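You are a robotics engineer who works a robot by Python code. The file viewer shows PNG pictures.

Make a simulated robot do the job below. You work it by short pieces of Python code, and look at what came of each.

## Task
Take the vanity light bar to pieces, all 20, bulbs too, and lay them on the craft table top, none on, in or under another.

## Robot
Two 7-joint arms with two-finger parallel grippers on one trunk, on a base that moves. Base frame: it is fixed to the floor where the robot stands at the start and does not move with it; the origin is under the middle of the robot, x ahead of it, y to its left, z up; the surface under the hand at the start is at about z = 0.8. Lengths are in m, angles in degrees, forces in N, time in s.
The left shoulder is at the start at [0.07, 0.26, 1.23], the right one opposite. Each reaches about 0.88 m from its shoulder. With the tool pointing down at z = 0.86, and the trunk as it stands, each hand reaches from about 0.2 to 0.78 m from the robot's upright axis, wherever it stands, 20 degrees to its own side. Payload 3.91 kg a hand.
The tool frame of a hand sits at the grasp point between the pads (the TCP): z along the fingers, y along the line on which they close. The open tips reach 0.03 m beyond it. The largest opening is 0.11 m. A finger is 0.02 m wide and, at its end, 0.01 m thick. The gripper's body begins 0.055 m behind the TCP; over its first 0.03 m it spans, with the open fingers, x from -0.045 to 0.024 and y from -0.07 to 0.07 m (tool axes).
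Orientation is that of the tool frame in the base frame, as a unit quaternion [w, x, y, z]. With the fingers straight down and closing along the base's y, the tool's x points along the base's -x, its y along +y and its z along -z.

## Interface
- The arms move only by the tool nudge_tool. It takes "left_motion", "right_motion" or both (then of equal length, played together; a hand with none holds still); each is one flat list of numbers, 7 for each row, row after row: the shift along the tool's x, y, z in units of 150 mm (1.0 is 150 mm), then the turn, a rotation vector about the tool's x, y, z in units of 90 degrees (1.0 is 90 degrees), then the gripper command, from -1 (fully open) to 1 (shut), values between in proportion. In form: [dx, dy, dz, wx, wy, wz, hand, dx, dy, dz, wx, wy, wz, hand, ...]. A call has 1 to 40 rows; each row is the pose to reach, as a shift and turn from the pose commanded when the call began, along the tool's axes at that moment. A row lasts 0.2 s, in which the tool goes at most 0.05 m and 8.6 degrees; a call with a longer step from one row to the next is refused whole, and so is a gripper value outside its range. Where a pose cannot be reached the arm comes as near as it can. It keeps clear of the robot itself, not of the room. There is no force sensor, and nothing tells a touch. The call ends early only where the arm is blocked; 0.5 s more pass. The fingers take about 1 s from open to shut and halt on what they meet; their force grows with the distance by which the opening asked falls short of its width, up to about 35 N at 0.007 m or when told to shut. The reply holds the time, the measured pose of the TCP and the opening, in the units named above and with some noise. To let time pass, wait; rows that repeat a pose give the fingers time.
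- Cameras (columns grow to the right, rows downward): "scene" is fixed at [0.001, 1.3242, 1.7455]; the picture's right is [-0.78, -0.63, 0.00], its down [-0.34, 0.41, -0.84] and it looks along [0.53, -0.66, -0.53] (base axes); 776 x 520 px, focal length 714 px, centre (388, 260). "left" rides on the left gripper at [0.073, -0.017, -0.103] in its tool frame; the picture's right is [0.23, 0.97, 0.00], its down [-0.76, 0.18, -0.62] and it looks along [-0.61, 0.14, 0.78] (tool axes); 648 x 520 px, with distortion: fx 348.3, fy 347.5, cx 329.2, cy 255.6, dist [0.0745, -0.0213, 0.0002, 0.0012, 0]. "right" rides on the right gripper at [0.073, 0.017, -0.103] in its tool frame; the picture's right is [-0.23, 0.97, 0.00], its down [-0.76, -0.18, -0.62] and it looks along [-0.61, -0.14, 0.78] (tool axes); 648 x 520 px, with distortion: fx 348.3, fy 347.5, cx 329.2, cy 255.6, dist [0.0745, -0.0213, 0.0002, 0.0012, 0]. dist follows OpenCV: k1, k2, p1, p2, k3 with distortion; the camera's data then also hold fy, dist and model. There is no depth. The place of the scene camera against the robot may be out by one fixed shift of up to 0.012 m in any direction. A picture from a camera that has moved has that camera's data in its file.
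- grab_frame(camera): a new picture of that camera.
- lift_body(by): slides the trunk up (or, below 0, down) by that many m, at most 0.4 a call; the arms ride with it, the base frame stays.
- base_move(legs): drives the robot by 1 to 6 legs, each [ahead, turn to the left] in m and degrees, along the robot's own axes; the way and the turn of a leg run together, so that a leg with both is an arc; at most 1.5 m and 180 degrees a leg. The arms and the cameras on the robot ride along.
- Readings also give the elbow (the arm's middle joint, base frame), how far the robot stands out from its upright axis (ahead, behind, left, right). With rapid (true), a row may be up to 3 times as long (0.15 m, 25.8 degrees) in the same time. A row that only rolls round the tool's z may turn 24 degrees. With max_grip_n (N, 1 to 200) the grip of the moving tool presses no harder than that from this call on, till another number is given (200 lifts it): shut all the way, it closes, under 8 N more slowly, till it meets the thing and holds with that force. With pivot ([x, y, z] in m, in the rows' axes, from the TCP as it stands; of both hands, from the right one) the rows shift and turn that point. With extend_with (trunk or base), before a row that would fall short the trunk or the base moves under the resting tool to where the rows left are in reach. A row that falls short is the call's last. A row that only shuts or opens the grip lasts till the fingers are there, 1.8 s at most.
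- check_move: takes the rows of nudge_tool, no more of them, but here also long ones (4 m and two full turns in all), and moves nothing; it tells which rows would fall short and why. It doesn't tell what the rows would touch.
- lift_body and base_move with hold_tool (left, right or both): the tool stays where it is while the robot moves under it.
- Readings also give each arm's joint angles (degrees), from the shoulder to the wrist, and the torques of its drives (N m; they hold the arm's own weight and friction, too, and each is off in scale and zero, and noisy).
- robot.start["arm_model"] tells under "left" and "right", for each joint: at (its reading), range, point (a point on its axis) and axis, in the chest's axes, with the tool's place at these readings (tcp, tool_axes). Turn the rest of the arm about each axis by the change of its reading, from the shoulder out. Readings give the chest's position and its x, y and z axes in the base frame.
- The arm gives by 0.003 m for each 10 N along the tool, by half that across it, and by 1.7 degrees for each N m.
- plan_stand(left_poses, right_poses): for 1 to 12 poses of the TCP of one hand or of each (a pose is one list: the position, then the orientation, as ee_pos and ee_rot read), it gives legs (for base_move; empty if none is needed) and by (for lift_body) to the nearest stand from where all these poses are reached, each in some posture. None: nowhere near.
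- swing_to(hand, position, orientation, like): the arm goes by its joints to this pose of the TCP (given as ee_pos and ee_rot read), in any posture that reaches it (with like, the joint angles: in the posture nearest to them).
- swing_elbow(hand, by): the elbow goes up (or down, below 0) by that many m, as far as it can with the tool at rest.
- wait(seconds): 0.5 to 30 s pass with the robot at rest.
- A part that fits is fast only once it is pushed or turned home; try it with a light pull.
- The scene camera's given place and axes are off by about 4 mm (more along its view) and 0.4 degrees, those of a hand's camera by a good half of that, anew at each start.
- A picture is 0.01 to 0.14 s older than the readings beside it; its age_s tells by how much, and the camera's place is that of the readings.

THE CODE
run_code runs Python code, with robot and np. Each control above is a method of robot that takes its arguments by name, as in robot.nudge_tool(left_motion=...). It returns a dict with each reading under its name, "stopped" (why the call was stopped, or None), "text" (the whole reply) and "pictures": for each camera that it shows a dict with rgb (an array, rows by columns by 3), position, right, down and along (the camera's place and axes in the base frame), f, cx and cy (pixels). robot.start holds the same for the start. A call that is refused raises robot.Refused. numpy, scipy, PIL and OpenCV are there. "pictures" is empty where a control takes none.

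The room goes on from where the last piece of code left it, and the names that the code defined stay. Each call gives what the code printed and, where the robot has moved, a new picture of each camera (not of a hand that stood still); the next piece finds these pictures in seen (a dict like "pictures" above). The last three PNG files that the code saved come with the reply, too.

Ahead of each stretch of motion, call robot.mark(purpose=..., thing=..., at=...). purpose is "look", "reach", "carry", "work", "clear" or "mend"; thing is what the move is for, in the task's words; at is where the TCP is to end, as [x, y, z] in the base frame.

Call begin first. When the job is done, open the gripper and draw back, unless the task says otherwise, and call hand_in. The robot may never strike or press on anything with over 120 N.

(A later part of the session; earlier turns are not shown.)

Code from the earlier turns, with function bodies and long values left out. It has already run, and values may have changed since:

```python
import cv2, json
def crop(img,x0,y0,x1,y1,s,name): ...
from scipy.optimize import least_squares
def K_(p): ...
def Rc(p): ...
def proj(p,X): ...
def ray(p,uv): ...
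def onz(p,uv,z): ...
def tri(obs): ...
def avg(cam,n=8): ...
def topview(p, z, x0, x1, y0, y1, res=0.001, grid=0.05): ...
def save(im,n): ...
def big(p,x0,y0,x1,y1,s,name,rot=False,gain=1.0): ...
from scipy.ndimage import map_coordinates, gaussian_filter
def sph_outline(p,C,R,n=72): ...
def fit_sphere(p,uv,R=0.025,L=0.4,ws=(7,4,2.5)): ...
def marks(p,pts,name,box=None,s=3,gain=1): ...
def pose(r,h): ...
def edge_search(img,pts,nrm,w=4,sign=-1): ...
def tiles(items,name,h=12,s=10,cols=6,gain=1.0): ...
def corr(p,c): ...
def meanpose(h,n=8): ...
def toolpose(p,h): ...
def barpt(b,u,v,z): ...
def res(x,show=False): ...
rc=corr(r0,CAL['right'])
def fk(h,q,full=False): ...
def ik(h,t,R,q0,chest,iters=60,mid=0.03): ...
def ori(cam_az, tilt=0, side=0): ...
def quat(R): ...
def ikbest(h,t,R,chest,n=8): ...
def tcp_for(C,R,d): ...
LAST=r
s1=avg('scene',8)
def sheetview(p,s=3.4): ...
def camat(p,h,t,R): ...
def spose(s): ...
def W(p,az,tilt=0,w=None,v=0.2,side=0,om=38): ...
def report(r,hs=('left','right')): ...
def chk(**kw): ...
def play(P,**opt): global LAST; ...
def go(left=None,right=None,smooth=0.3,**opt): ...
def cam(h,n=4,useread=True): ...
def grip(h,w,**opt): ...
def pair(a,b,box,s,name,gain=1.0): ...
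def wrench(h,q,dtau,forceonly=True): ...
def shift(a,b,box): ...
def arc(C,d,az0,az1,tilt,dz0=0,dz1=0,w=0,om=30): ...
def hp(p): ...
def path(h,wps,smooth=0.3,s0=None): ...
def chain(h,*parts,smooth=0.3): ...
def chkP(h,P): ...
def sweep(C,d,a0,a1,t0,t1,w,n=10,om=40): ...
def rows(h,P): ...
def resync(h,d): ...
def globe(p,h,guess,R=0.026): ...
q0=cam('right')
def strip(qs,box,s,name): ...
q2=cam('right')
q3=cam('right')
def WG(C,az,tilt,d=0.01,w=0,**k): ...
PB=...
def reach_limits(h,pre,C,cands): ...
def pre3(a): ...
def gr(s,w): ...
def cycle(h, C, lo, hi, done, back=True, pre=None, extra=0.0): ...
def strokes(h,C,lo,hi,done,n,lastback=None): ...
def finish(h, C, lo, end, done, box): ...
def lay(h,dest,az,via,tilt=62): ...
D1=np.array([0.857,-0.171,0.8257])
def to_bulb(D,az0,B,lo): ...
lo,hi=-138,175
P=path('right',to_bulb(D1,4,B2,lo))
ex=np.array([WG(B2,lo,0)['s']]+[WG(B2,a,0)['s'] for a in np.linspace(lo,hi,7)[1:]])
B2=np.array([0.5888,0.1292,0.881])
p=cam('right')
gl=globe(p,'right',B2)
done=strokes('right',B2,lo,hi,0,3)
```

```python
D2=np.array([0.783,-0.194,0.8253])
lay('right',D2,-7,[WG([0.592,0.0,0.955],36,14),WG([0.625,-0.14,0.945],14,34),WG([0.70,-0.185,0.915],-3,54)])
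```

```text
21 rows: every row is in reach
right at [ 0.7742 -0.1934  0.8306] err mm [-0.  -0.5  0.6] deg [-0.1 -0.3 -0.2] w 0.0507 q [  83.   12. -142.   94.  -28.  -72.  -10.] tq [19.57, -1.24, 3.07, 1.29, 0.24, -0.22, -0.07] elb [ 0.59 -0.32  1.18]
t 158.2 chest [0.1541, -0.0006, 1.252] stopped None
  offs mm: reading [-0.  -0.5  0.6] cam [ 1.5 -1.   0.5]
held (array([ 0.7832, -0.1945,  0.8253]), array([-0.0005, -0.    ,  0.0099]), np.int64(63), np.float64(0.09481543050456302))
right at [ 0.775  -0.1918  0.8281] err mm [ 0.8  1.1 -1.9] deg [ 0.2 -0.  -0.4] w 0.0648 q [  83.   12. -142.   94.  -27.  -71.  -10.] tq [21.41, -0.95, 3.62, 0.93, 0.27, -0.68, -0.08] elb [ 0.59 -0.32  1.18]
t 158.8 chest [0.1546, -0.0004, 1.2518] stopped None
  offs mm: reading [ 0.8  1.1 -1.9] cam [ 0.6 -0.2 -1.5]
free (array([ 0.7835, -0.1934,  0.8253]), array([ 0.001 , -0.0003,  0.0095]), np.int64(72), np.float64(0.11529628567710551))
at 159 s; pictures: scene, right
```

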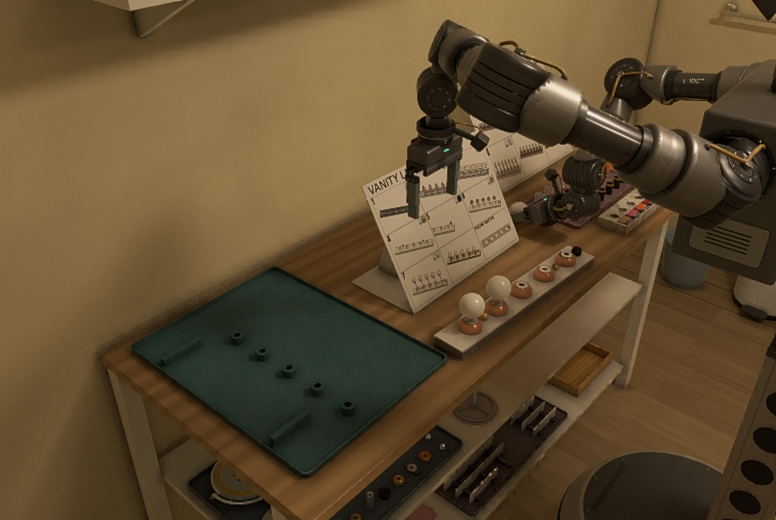

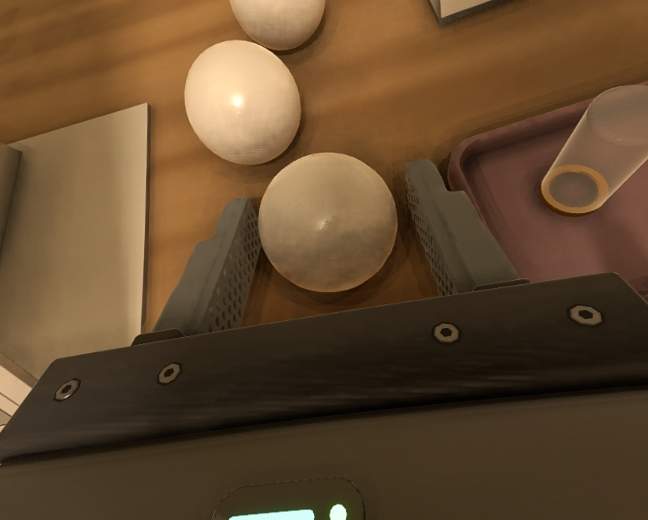

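```python
ch=np.array(LAST['chest position'])
for C,az,tl in[([.712,-.175,.826],-35,62),([.712,-.175,.826],-45,62),([.712,-.175,.826],-55,62),([.63,-.195,.826],-35,62),([.63,-.195,.826],-45,62),([.63,-.195,.826],-55,62),([.63,-.195,.826],-45,52)]:
    R=ori(az,tl); q,e,pts=ik('left',tcp_for(C,R,0.01),R,[60,0,-100,80,0,-40,-90],ch,150); print(C,az,tl,np.round(q),round(e,4),'elb',np.round(pts[3],2),'j5',np.round(pts[4],3),'j6',np.round(pts[5],3))
# knob and nut from the earlier hand pictures
big(q0,170,0,440,220,5,'a.png'); big(q2,170,60,500,220,4,'b.png')
save(np.hstack([topview(q,0.8215,0.51,0.64,-0.14,0.03,0.00025,0.01) for q in(q0,q3)]),'c.png')
```

```text
[0.712, -0.175, 0.826] -35 62 [  52.   -2. -103.   75.   15.  -47. -111.] 0.0 elb [0.52 0.22 1.01] j5 [0.552 0.002 0.927] j6 [ 0.567 -0.074  0.92 ]
[0.712, -0.175, 0.826] -45 62 [  52.    1.  -99.   76.    8.  -36. -113.] 0.0 elb [0.52 0.24 1.02] j5 [0.572 0.025 0.933] j6 [ 0.587 -0.05   0.92 ]
[0.712, -0.175, 0.826] -55 62 [  54.    3.  -97.   75.    1.  -25. -115.] 0.0 elb [0.53 0.25 1.02] j5 [0.595 0.043 0.941] j6 [ 0.611 -0.03   0.92 ]
[0.63, -0.195, 0.826] -35 62 [  51.   -5. -113.   84.   29.  -59. -116.] 0.0 elb [0.51 0.2  1.  ] j5 [ 0.479 -0.017  0.913] j6 [ 0.485 -0.094  0.92 ]
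[0.63, -0.195, 0.826] -45 62 [  49.   -0. -106.   86.   19.  -48. -120.] 0.0 elb [0.5  0.23 1.  ] j5 [0.498 0.007 0.919] j6 [ 0.505 -0.07   0.92 ]
[0.63, -0.195, 0.826] -55 62 [  49.    3. -101.   86.    9.  -37. -120.] 0.0 elb [0.51 0.25 1.  ] j5 [0.524 0.027 0.928] j6 [ 0.529 -0.05   0.92 ]
[0.63, -0.195, 0.826] -45 52 [  52.   -1.  -99.   87.   -6.  -53. -103.] 0.0 elb [0.52 0.22 1.02] j5 [ 0.529 -0.009  0.966] j6 [ 0.519 -0.084  0.949]
at 159 s; pictures: a.png, b.png, c.png
```

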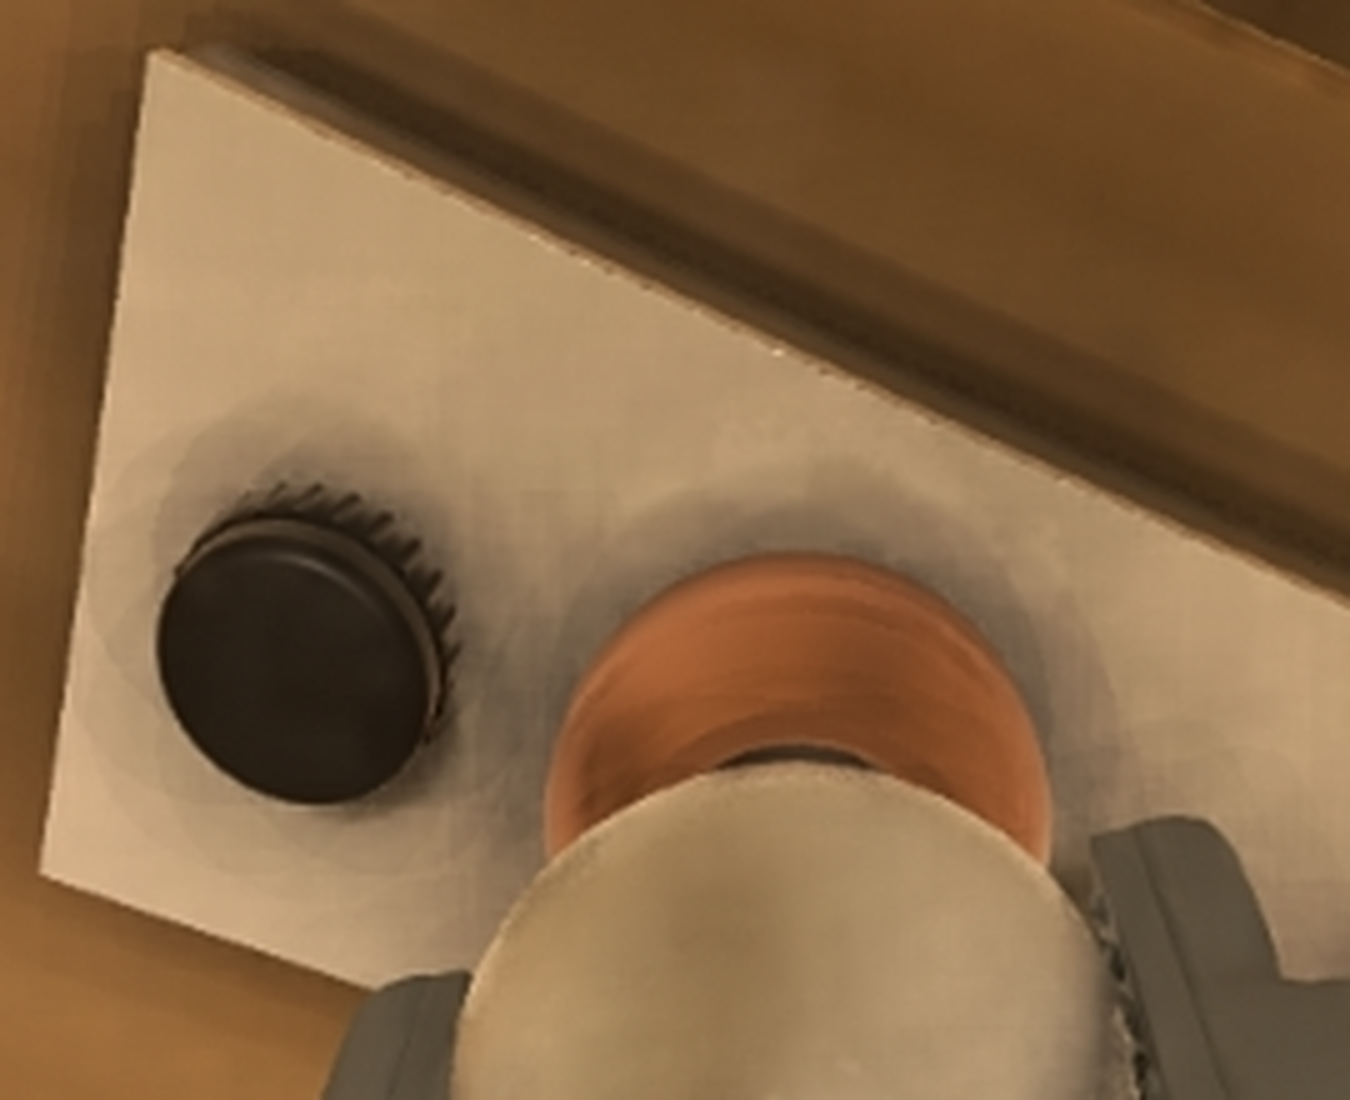

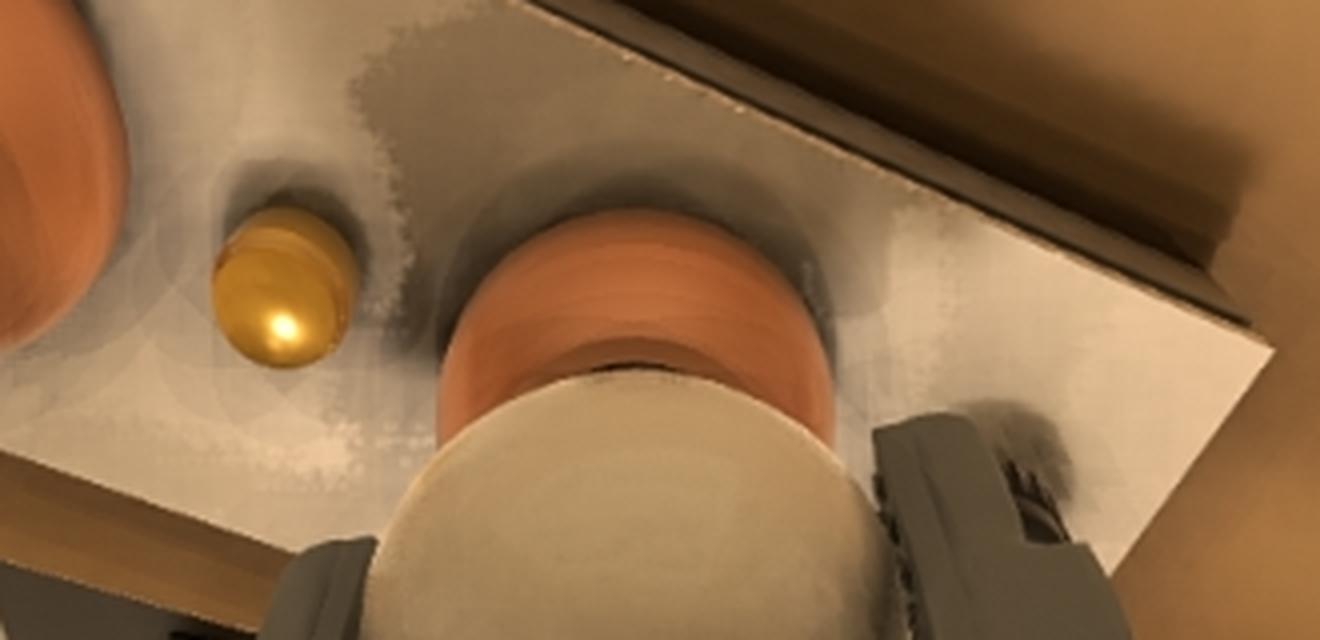

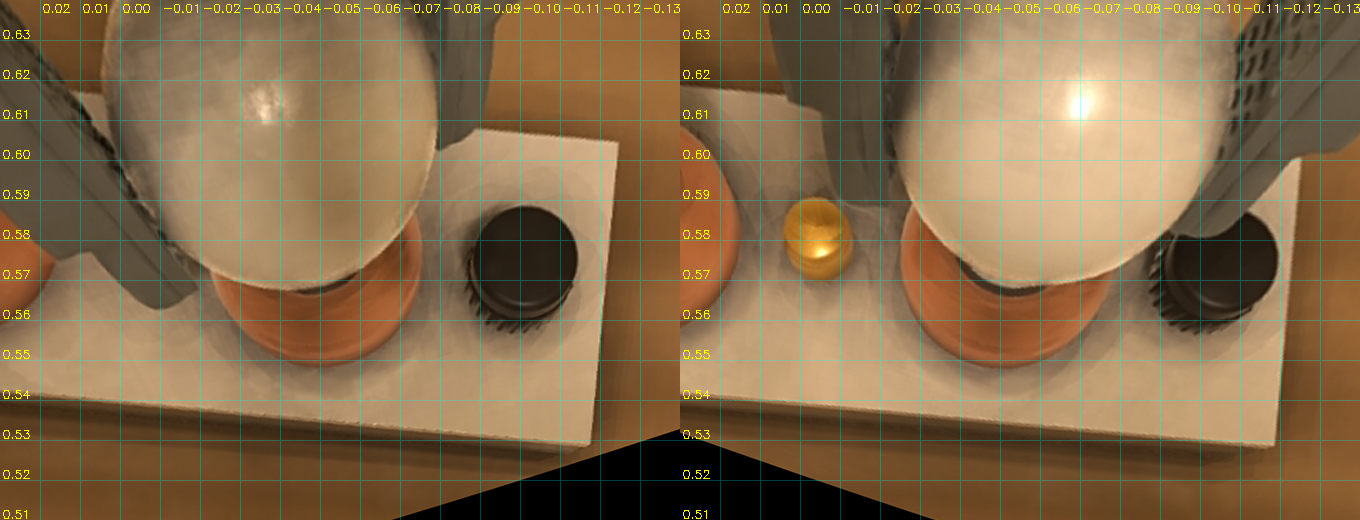

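```python
KN=np.array([0.5685,-0.0985])
wp=[WG(D2+[-0.012,0,0.035],-7,60,w=0.066,v=0.08),WG(D2+[-0.07,0.002,0.08],-18,46,w=0.062,om=41),W([0.61,-0.14,0.925],-58,14,0.05,om=41),W([KN[0],KN[1],0.888],-95,0,0.042,om=41)]
P=path('right',wp); assert chkP('right',P)
robot.mark(purpose='reach',thing='dimmer knob',at=[KN[0],KN[1],0.854])
r=play({'right':P})
pk=cam('right')
from scipy.spatial import ConvexHull
def rev_pts(xy,prof,n=96):
    t=np.linspace(0,2*np.pi,n,endpoint=False)
    return np.vstack([np.c_[xy[0]+r*np.cos(t),xy[1]+r*np.sin(t),np.full(n,z)] for r,z in prof])
def overlay(p,curves,name,box,s=5,gamma=0.7):
    x0,y0,x1,y1=box
    im=cv2.resize(np.clip((p['rgb'][y0:y1,x0:x1]/255.)**gamma*255,0,255).astype(np.uint8),None,fx=s,fy=s,interpolation=cv2.INTER_CUBIC)
    for X in curves:
        for u,v in proj(p,X): cv2.circle(im,(int(round((u-x0+.5)*s)),int(round((v-y0+.5)*s))),1,(0,255,255),-1)
    if name: save(im,name)
    return im
NUT1=np.array([0.5767,-0.0050])
overlay(pk,[rev_pts(KN,[(0.013,0.8225),(0.012,0.84)],48),rev_pts([0.5727,-0.050],[(0.0255,0.823),(0.0125,0.843)],48),rev_pts(NUT1,[(0.0075,0.8215),(0.0,0.837)],24)],'a.png',(220,90,460,310))
```

```text
18 rows: right hand would fall short: row 8, 9, 10, 11, 12, 13, 14, 15, 16, 17, 18 (row 8: joint 6 at its end (1 is at the shoulder); short by 0.005 m and 2.0 degrees; another posture of the arm reaches the last pose; with extend_with the robot looks for a place from which the rows are in reach)
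Traceback (most recent call last):
  File "code54", line 4, in <module>
    P=path('right',wp); assert chkP('right',P)
                               ~~~~^^^^^^^^^^^
AssertionError
at 159 s; pictures: scene
```

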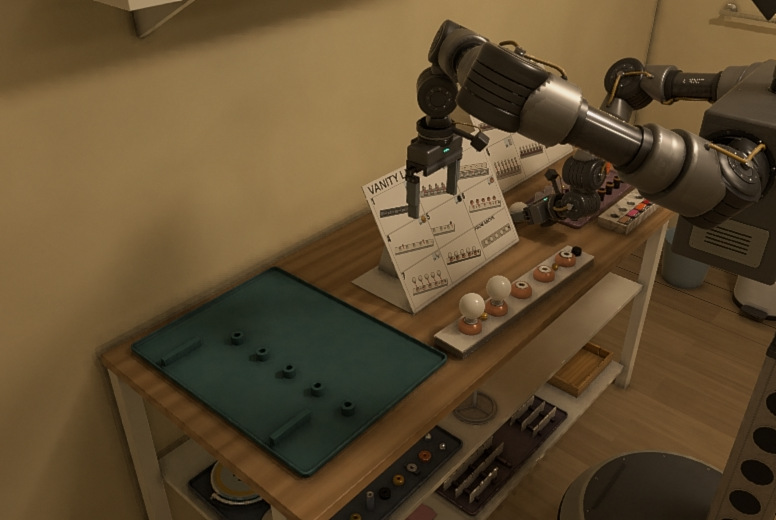

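```python
from scipy.spatial import ConvexHull
def rev_pts(xy,prof,n=96):
    t=np.linspace(0,2*np.pi,n,endpoint=False)
    return np.vstack([np.c_[xy[0]+r*np.cos(t),xy[1]+r*np.sin(t),np.full(n,z)] for r,z in prof])
def overlay(p,curves,name,box,s=5,gamma=0.7):
    x0,y0,x1,y1=box
    im=cv2.resize(np.clip((p['rgb'][y0:y1,x0:x1]/255.)**gamma*255,0,255).astype(np.uint8),None,fx=s,fy=s,interpolation=cv2.INTER_CUBIC)
    for X in curves:
        for u,v in proj(p,X): cv2.circle(im,(int(round((u-x0+.5)*s)),int(round((v-y0+.5)*s))),1,(0,255,255),-1)
    if name: save(im,name)
    return im
NUT1=np.array([0.5767,-0.0050])
wp=[WG(D2+[-0.008,0,0.035],-7,57,w=0.066,v=0.08),WG(D2+[-0.04,0.004,0.075],-5,38,w=0.062,om=41),W([0.66,-0.165,0.925],-22,8,0.052,om=41),W([0.60,-0.12,0.91],-62,0,0.046,om=41),W([KN[0],KN[1],0.888],-95,0,0.042,om=41)]
P=path('right',wp); assert chkP('right',P)
robot.mark(purpose='reach',thing='dimmer knob',at=[KN[0],KN[1],0.854])
r=play({'right':P})
pk=cam('right')
overlay(pk,[rev_pts(KN,[(0.013,0.8225),(0.012,0.84)],48),rev_pts([0.5727,-0.050],[(0.0255,0.823),(0.0125,0.843)],48),rev_pts(NUT1,[(0.0075,0.8215),(0.0,0.837)],24)],'a.png',(220,90,460,310));
```

```text
20 rows: every row is in reach
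right at [ 0.5706 -0.098   0.8876] err mm [ 2.1  0.5 -0.4] deg [ 0.2  0.1 -0. ] w 0.0427 q [  89.   13. -112.  113.  -70.  -10.  104.] tq [19.25, -0.2, 5.79, 1.82, -0.01, 0.12, -0.12] elb [ 0.6  -0.32  1.24]
t 163.5 chest [0.1565, 0.0, 1.2574] stopped None
  offs mm: reading [ 2.1  0.5 -0.4] cam [-0.7 -0.5 -1.5]
at 164 s; pictures: scene, right, a.png
```

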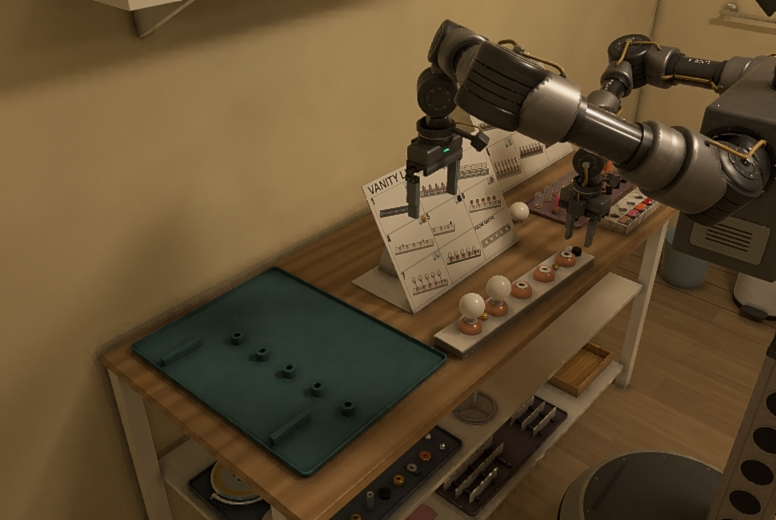

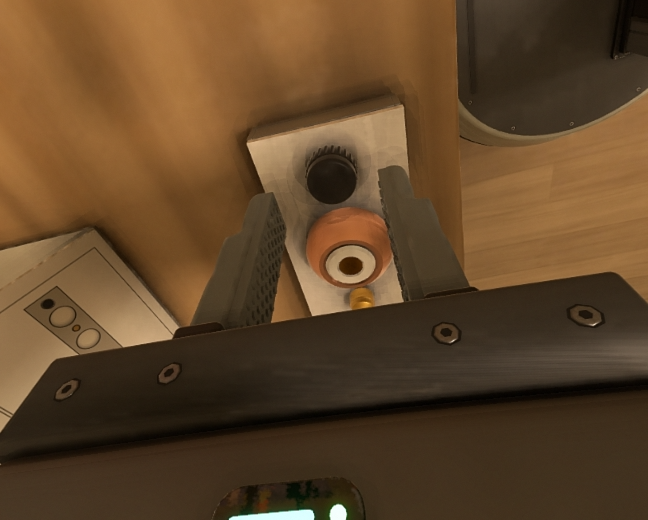

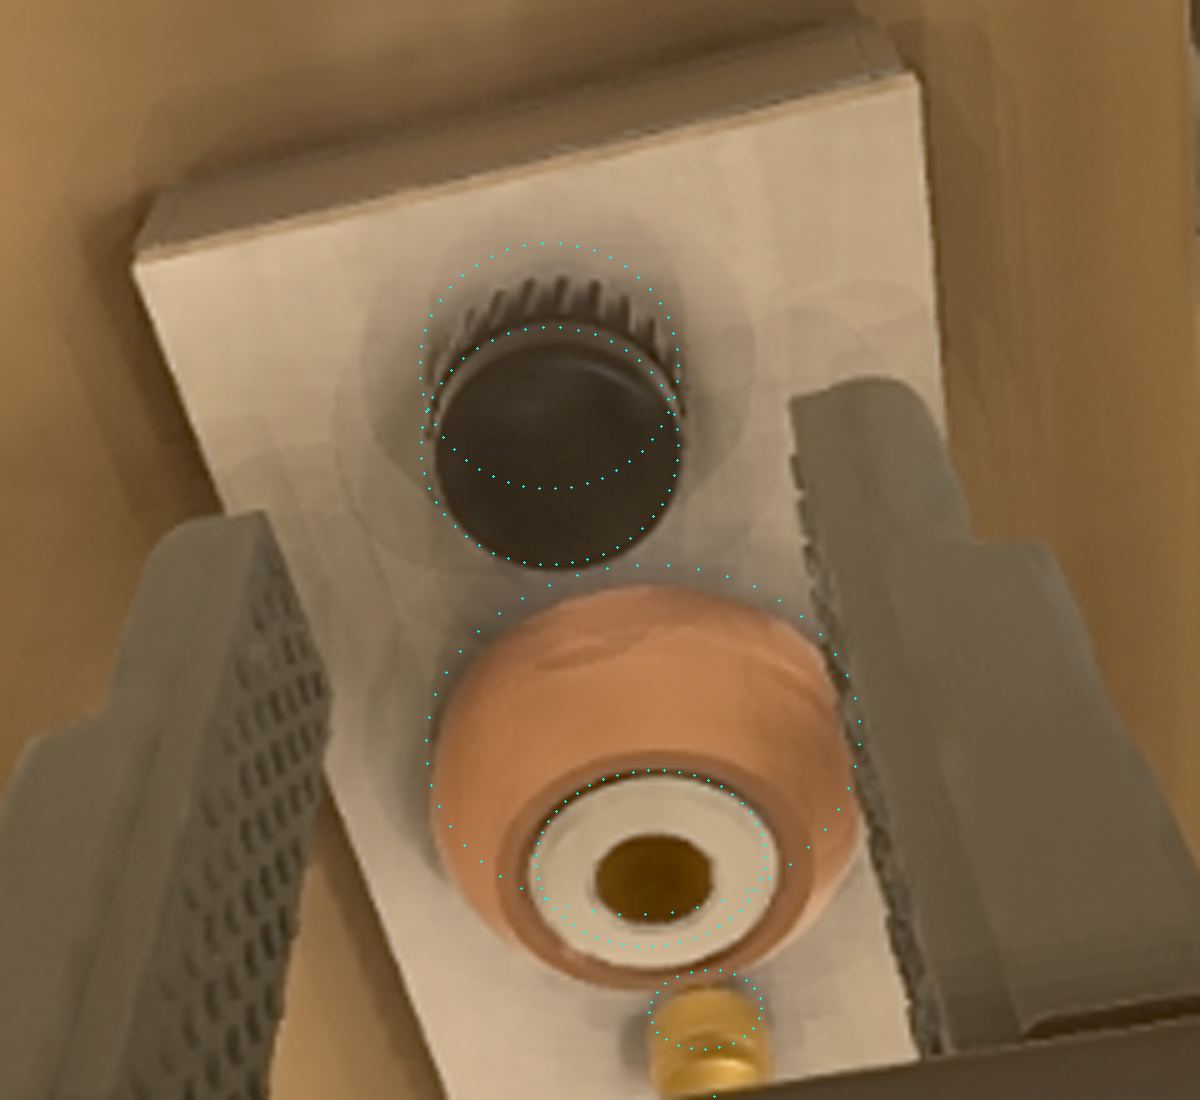

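```python
print('front corner',tri([(q0,(199.5,9.1)),(pk,(403.1,106.1)),(rc,(283.1,44.1))]))
print('back corner',tri([(q0,(177.5,173.9)),(pk,(246.1,143.1)),(rc,(297.2,119.5))]))
print('front corner 2',tri([(q0,(199.5,9.1)),(pk,(403.1,106.1))]),tri([(q0,(177.5,173.9)),(pk,(246.1,143.1))]))
def fit_circle(p,xy,r,z,free='xy',sign=-1,ws=(6,3,2),ch=2,arc=None):
    img=gaussian_filter(p['rgb'][:,:,ch].astype(float),0.6) if isinstance(ch,int) else gaussian_filter(ch(p['rgb'].astype(float)),0.6)
    par=dict(x=xy[0],y=xy[1],r=r,z=z)
    for w in ws:
        X=rev_pts([par['x'],par['y']],[(par['r'],par['z'])],90); pts=proj(p,X); c=proj(p,[par['x'],par['y'],par['z']])[0]
        tg=np.roll(pts,-1,0)-np.roll(pts,1,0); nr=np.c_[tg[:,1],-tg[:,0]]; nr/=np.linalg.norm(nr,axis=1)[:,None]; nr*=np.sign(((pts-c)*nr).sum(1))[:,None]
        e,st=edge_search(img,pts,nr,w,sign); ok=st>max(1.5,0.3*np.percentile(st,80))
        if arc is not None: ok&=arc(nr)
        def f(v):
            d=dict(par); d.update(zip(free,v)); Q=onz(p,e[ok],d['z']); return (np.hypot(Q[:,0]-d['x'],Q[:,1]-d['y'])-d['r'])*1000
        s=least_squares(f,[par[k] for k in free],loss='cauchy',f_scale=0.2,x_scale=0.001); par.update(zip(free,s.x))
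    return np.array([par[k] for k in'xyzr']),ok.sum(),round(float(np.median(np.abs(s.fun))),2)
for z in(0.843,0.846,0.849): print('socket top',fit_circle(pk,[0.5727,-0.049],0.013,z,'xyr'),fit_circle(pk,[0.5727,-0.049],0.006,z,'xyr',sign=1))
for z in(0.838,0.841,0.844): print('knob top',fit_circle(pk,KN,0.012,z,'xyr',sign=1,arc=lambda n:n[:,1]>-0.3),fit_circle(q0,KN,0.012,z,'xyr',sign=1,arc=lambda n:n[:,1]-n[:,0]>-0.3))
```

```text
front corner (array([ 0.5284, -0.1156,  0.8267]), [array([0.8, 1.8]), array([ 1.2, -0.9]), array([-0.1,  0.1])])
back corner (array([ 0.6021, -0.1226,  0.8269]), [array([0.4, 1.9]), array([-0.7, -0.9]), array([-0.1, -0.9])])
front corner 2 (array([ 0.5284, -0.1157,  0.8268]), [array([0.5, 1.9]), array([ 1.1, -1. ])]) (array([ 0.6013, -0.1225,  0.8275]), [array([0.2, 1. ]), array([ 0.7, -0.8])])
socket top (array([ 0.5729, -0.0478,  0.843 ,  0.0136]), np.int64(90), 0.05) (array([ 0.573 , -0.0472,  0.843 ,  0.0066]), np.int64(90), 0.05)
socket top (array([ 0.5724, -0.0503,  0.846 ,  0.0133]), np.int64(90), 0.05) (array([ 0.5725, -0.0498,  0.846 ,  0.0065]), np.int64(90), 0.05)
socket top (array([ 0.5718, -0.0528,  0.849 ,  0.0131]), np.int64(90), 0.04) (array([ 0.5719, -0.0523,  0.849 ,  0.0063]), np.int64(90), 0.05)
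knob top (array([ 0.5684, -0.0961,  0.838 ,  0.0117]), np.int64(55), 0.03) (array([ 0.5686, -0.0985,  0.838 ,  0.0117]), np.int64(45), 0.03)
knob top (array([ 0.5679, -0.0975,  0.841 ,  0.0115]), np.int64(55), 0.03) (array([ 0.5673, -0.098 ,  0.841 ,  0.0115]), np.int64(45), 0.03)
knob top (array([ 0.5675, -0.099 ,  0.844 ,  0.0112]), np.int64(55), 0.03) (array([ 0.566 , -0.0975,  0.844 ,  0.0113]), np.int64(45), 0.03)
at 164 s; pictures: none, as the robot has not moved
```

```python
sk=avg('scene',6); print('cover corner vs start',shift(s1,sk,(582,254,598,268)),shift(s1,sk,(430,328,475,362)))
for z in(0.822,0.824,0.826):
    a=onz(pk,[(403.1,106.1),(246.1,143.1)],z); b=onz(q0,[(199.5,9.1),(177.5,173.9)],z); print(z,a[:,:2].ravel(),np.linalg.norm(a[0]-a[1]).round(4),b[:,:2].ravel(),np.linalg.norm(b[0]-b[1]).round(4))
KN=np.array([0.5677,-0.0978]); zk=0.857
r=go(right=[W([*KN,zk],-95,0,0.04,v=0.07)])
r=grip('right',0,max_grip_n=20)
a=cam('right'); tq=np.array(LAST['right_joint torques'])
robot.mark(purpose='work',thing='dimmer knob',at=[*KN,zk+0.02])
r=go(right=[W([*KN,zk+0.005],-95,0,0,v=0.015)])
b=cam('right'); s_=avg('scene',6)
print(wrench('right',r['right_joint angles'],np.array(r['right_joint torques'])-tq)[0],shift(sk,s_,(535,266,560,282)))
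pair(a,b,(200,80,460,320),3,'a.png')
```

```text
cover corner vs start [-0.17  0.01  0.99] [-0.43  0.    1.  ]
0.822 [ 0.5284 -0.1139  0.6036 -0.1207] 0.0755 [ 0.5286 -0.1172  0.604  -0.1243] 0.0757
0.824 [ 0.5286 -0.1145  0.603  -0.1213] 0.0746 [ 0.5283 -0.1167  0.6028 -0.1237] 0.0748
0.826 [ 0.5288 -0.1152  0.6023 -0.1219] 0.0737 [ 0.528  -0.1161  0.6016 -0.1231] 0.0739
right at [ 0.568  -0.0973  0.8571] err mm [0.3 0.5 0.1] deg [ 0.2  0.2 -0. ] w 0.04 q [  85.   12. -113.  110.  -68.  -13.  102.] tq [18.86, -0.68, 5.5, 2.43, 0.01, 0.0, -0.07] elb [ 0.6  -0.31  1.21]
t 164.7 chest [0.1563, 0.0005, 1.2574] stopped None
right at [ 0.5684 -0.0972  0.8569] err mm [ 0.7  0.6 -0.1] deg [-0.1  0.1 -0.1] w 0.0241 q [  85.   12. -113.  110.  -68.  -13.  102.] tq [18.67, -0.88, 5.5, 2.35, 0.02, -0.04, -0.11] elb [ 0.6  -0.31  1.21]
t 165.9 chest [0.1563, 0.0005, 1.2574] stopped None
  offs mm: reading [ 0.7  0.6 -0.1] cam [-1.  -0.1 -2.7]
right at [ 0.5692 -0.096   0.8611] err mm [ 1.5  1.8 -0.9] deg [ 0.  -0.  -0.1] w 0.0241 q [  85.   12. -113.  111.  -69.  -12.  102.] tq [19.19, -1.07, 5.5, 2.74, -0.2, 0.21, -0.05] elb [ 0.6  -0.31  1.21]
t 167.0 chest [0.1564, 0.0005, 1.2575] stopped None
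  offs mm: reading [ 1.5  1.8 -0.9] cam [-0.1 -0.3 -2. ]
[-1.164  -0.9329  2.3392] [0.01 0.01 1.  ]
at 167 s; pictures: scene, right, a.png
```

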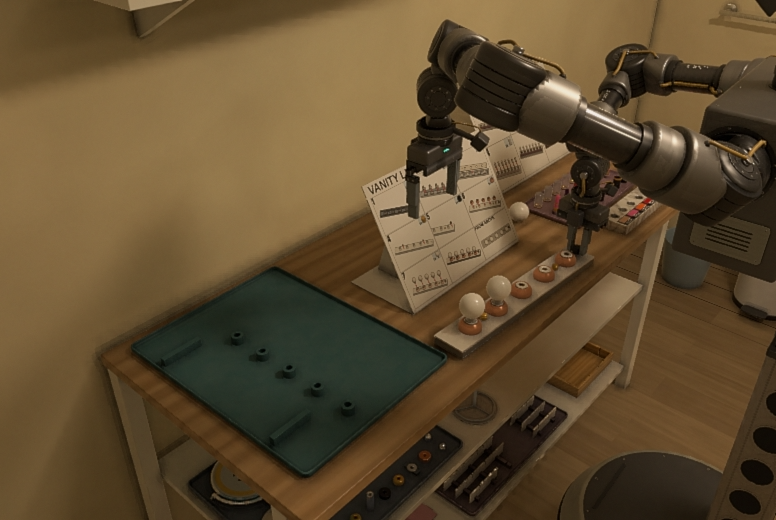

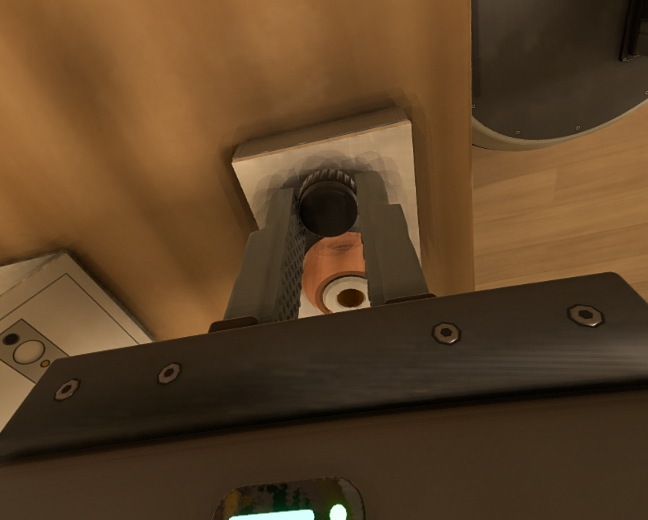

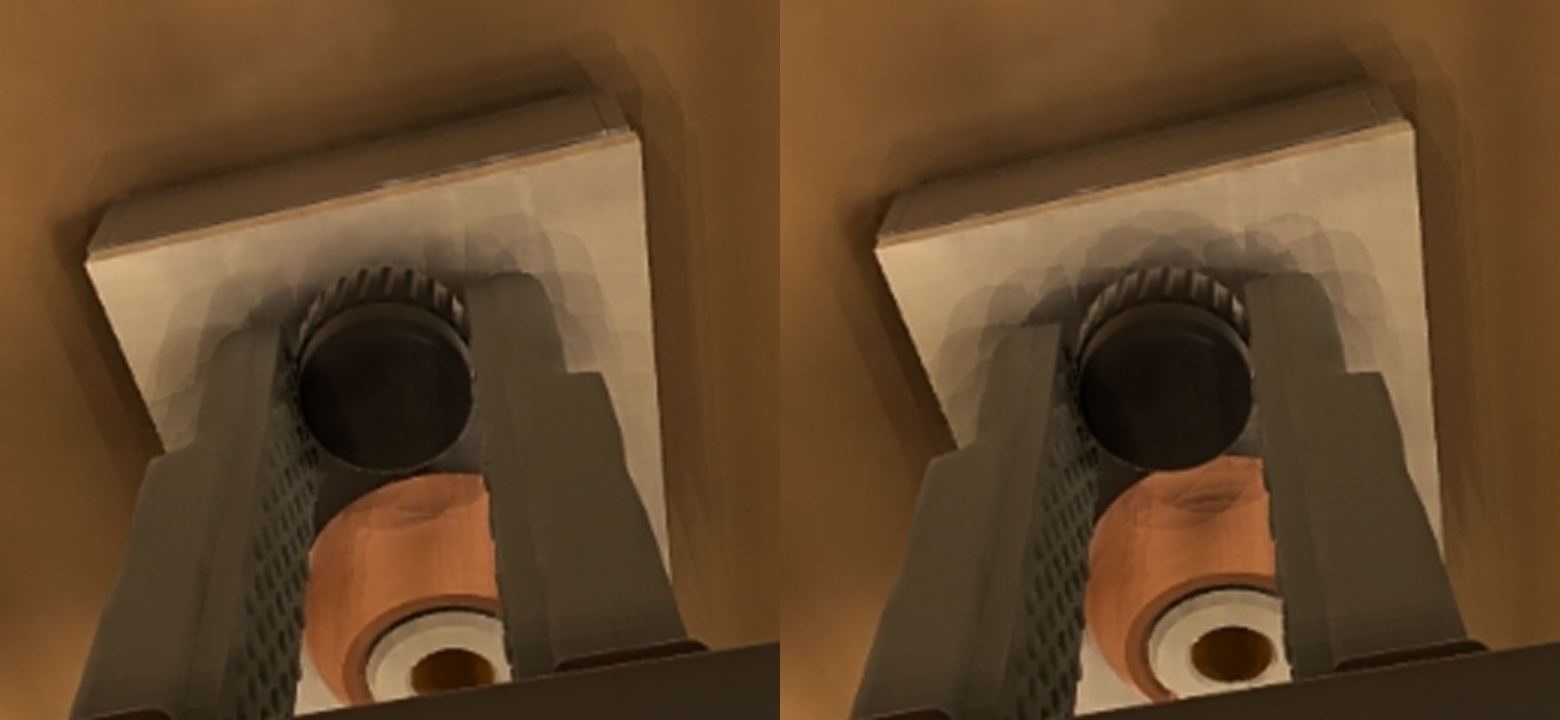

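```python
DK=np.array([0.533,-0.270]); HC=0.0245
wp=[W([*KN,zk+0.022],-95,0,0,v=0.06),W([KN[0]-0.004,KN[1]-0.03,zk+0.032],-95,0,0),W([DK[0]+0.003,DK[1]+0.02,zk+0.012],-93,0,0),W([*DK,zk-HC+0.007],-92,0,0,v=0.1),W([*DK,zk-HC],-92,0,0,v=0.02)]
P=path('right',wp); assert chkP('right',P)
robot.mark(purpose='carry',thing='dimmer knob',at=list(P[-1][:3]))
r=play({'right':P}); a=cam('right'); tq=np.array(r['right_joint torques'])
robot.mark(purpose='clear',thing='dimmer knob',at=list(P[-1][:3]))
r=grip('right',0.036); b=cam('right')
print('F change',wrench('right',r['right_joint angles'],np.array(r['right_joint torques'])-tq)[0],'knob shift',shift(a,b,(312,165,345,200)),'table shift',shift(a,b,(100,60,230,200)))
pair(a,b,(200,80,460,320),3,'a.png')
```

```text
11 rows: every row is in reach
right at [ 0.5337 -0.2708  0.8329] err mm [ 0.7 -0.8  0.4] deg [-0.2 -0.3 -0.3] w 0.0241 q [  82.   39. -119.  121.  -63.  -23.   80.] tq [14.5, 0.6, 4.16, 3.29, 0.03, 0.13, -0.06] elb [ 0.53 -0.48  1.2 ]
t 169.4 chest [0.1557, -0.0005, 1.2607] stopped None
  offs mm: reading [ 0.7 -0.8  0.4] cam [ 0.8  0.3 -0.1]
right at [ 0.5325 -0.2692  0.8313] err mm [-0.5  0.8 -1.2] deg [ 0.2 -0.   0.2] w 0.0359 q [  82.   40. -119.  121.  -62.  -22.   79.] tq [16.88, -0.12, 4.57, 3.37, -0.09, 0.11, -0.1] elb [ 0.53 -0.48  1.2 ]
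t 170.4 chest [0.1557, -0.0005, 1.2606] stopped None
  offs mm: reading [-0.5  0.8 -1.2] cam [-0.1  1.  -0.8]
F change [ 0.2167 -0.4318  4.6332] knob shift [-0.49 -0.34  0.96] table shift [-1.43 -1.68  0.99]
at 170 s; pictures: scene, right, a.png
```

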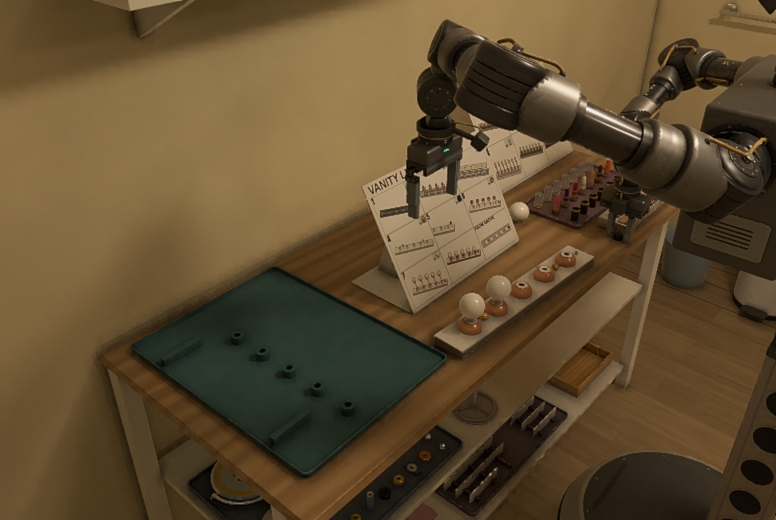

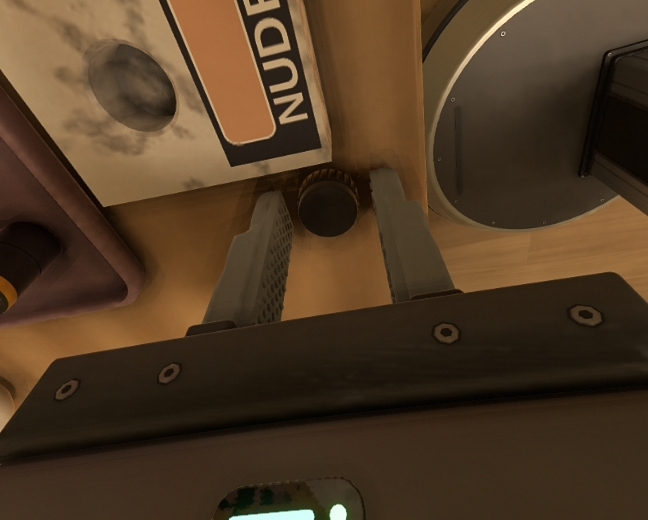

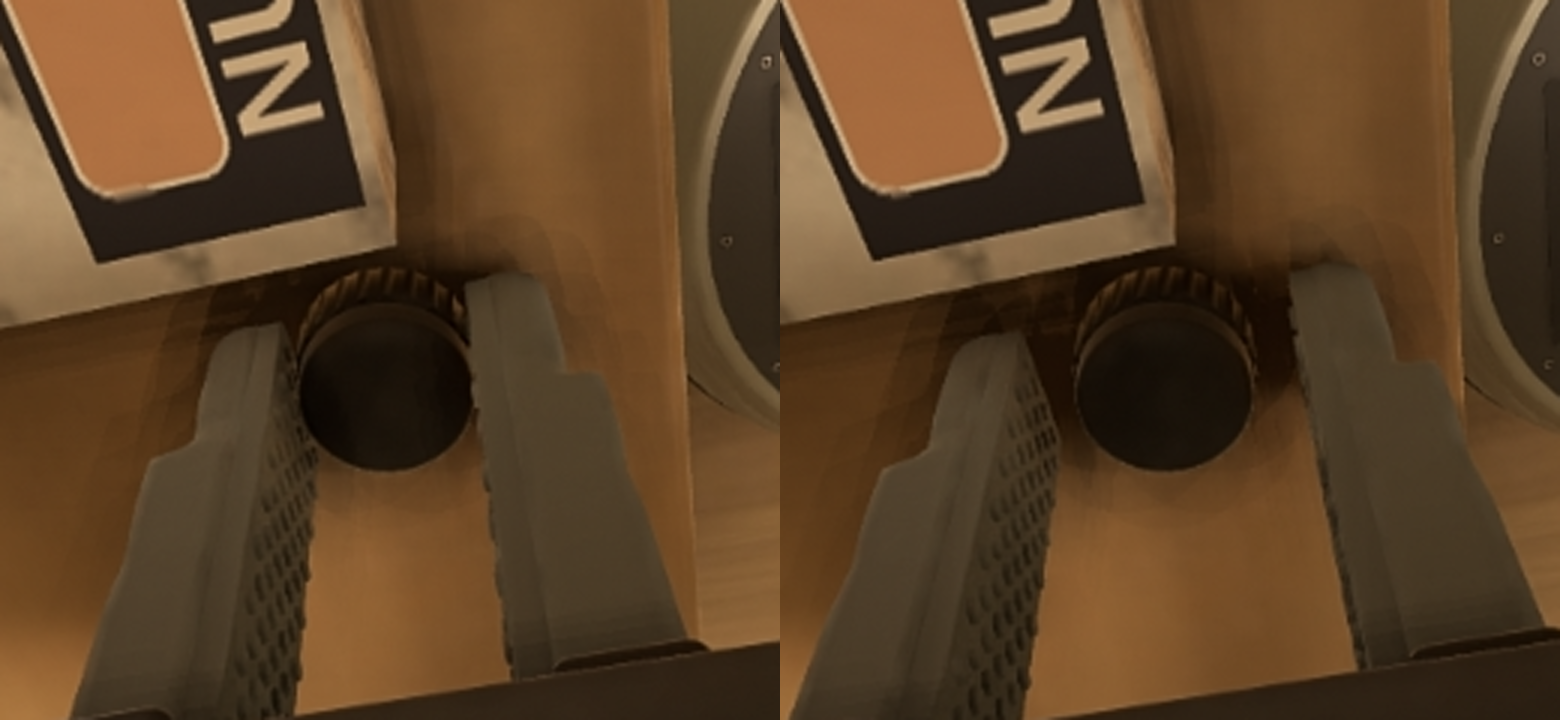

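```python
wp=[W([*DK,0.862],-92,0,0.036,v=0.1),W([0.54,-0.24,0.895],-92,0,0.034),W([NUT1[0]-0.003,NUT1[1]-0.03,0.895],-95,0,0.03),W([*NUT1,0.882],-95,0,0.03,v=0.12)]
P=path('right',wp); assert chkP('right',P)
robot.mark(purpose='reach',thing='cap nut',at=[*NUT1,0.855])
r=play({'right':P}); pn=cam('right')
s4=fit_circle(pn,[0.5725,-0.050],0.0133,0.846,'xyz'); s3=fit_circle(pn,[0.581,0.04],0.0133,0.846,'xyz'); print(s4,s3)
NUTP=[(0.0078,0.823),(0.0078,0.832),(0.005,0.838),(0,0.840)]
overlay(pn,[rev_pts(NUT1,NUTP,24)],'a.png',(270,120,400,250),8);
```

```text
11 rows: every row is in reach
right at [ 0.5776 -0.0044  0.88  ] err mm [ 0.9  0.6 -2. ] deg [-0.1 -0.1 -0.1] w 0.0301 q [  87.   -2. -111.   99.  -70.   -6.  105.] tq [19.81, -0.56, 6.19, 1.66, -0.09, 0.01, -0.05] elb [ 0.6  -0.22  1.23]
t 173.1 chest [0.1556, -0.0004, 1.2607] stopped None
  offs mm: reading [ 0.9  0.6 -2. ] cam [ 0.2 -0.5 -3.3]
(array([ 0.5732, -0.0497,  0.8463,  0.0133]), np.int64(87), 0.02) (array([0.5814, 0.0388, 0.8465, 0.0133]), np.int64(90), 0.06)
at 173 s; pictures: scene, right, a.png
```

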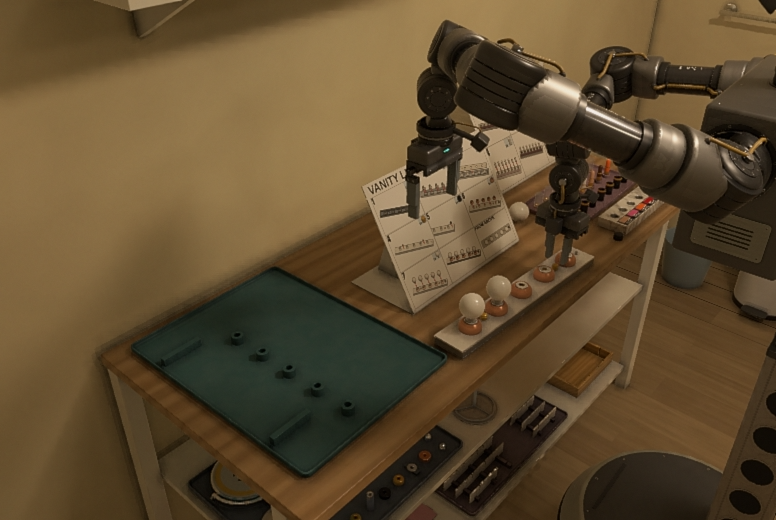

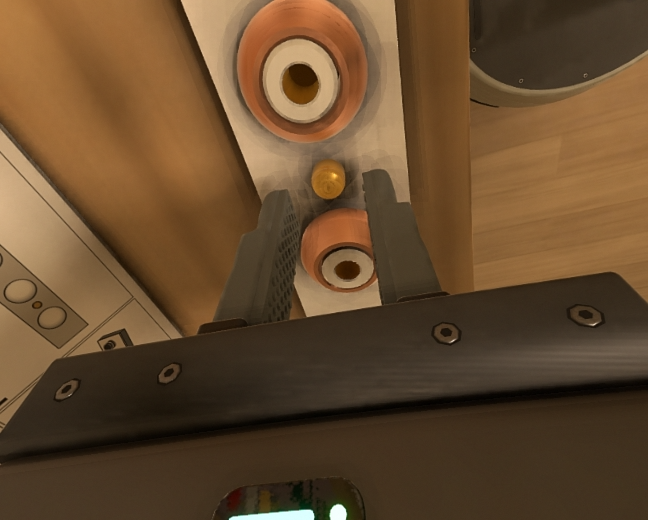

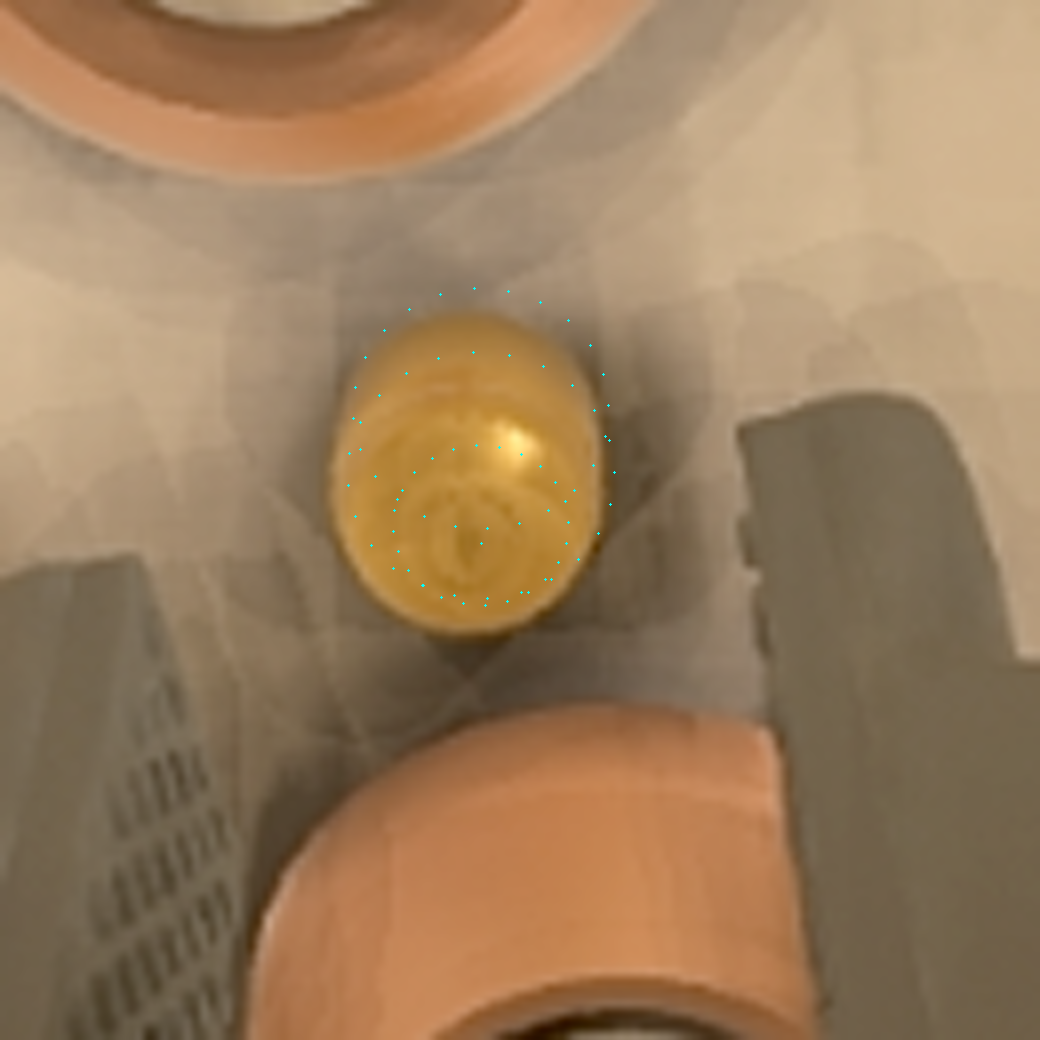

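```python
NUT1=np.array([0.5773,-0.0046]); zn=0.8565
r=go(right=[W([*NUT1,zn],-95,0,0.028,v=0.06)])
r=grip('right',0)
a=cam('right'); tq=np.array(LAST['right_joint torques']); sk=avg('scene',6)
robot.mark(purpose='work',thing='cap nut',at=[*NUT1,zn+0.02])
r=go(right=[W([*NUT1,zn+0.004],-95,0,0,v=0.015)])
b=cam('right'); s_=avg('scene',6)
print(wrench('right',r['right_joint angles'],np.array(r['right_joint torques'])-tq)[0],shift(sk,s_,(582,254,598,268)),'nut',shift(a,b,(315,180,345,215)),'cup',shift(a,b,(230,40,370,150)))
pair(a,b,(200,80,460,320),3,'a.png')
```

```text
right at [ 0.5779 -0.0047  0.8582] err mm [ 0.6 -0.1  1.7] deg [ 0.  -0.   0.1] w 0.0281 q [  84.   -2. -112.   97.  -69.   -8.  103.] tq [19.48, -1.55, 5.77, 1.69, 0.0, -0.01, -0.07] elb [ 0.6  -0.22  1.21]
t 174.2 chest [0.1558, -0.0003, 1.2606] stopped None
right at [ 0.5778 -0.0047  0.8579] err mm [ 0.5 -0.1  1.4] deg [ 0.1 -0.2 -0.1] w 0.0149 q [  84.   -2. -112.   97.  -69.   -9.  103.] tq [19.54, -1.55, 5.69, 1.85, -0.05, 0.11, -0.12] elb [ 0.6  -0.22  1.21]
t 176.3 chest [0.1556, -0.0006, 1.2607] stopped None
  offs mm: reading [ 0.5 -0.1  1.4] cam [-0.2 -1.2 -1.7]
right at [ 0.5776 -0.0043  0.8609] err mm [0.3 0.3 0.4] deg [ 0.1 -0.2 -0.1] w 0.0149 q [  84.   -2. -112.   97.  -69.   -8.  103.] tq [19.65, -1.59, 5.99, 1.36, -0.16, 0.09, -0.13] elb [ 0.6  -0.22  1.21]
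t 177.1 chest [0.1557, -0.0003, 1.2606] stopped None
  offs mm: reading [0.3 0.3 0.4] cam [-0.  -0.7 -0. ]
[ 0.3624 -0.2261  0.6965] [0.04 0.01 1.  ] nut [-0.28 -0.68  0.91] cup [ 1.52 -6.36  0.96]
at 177 s; pictures: scene, right, a.png
```

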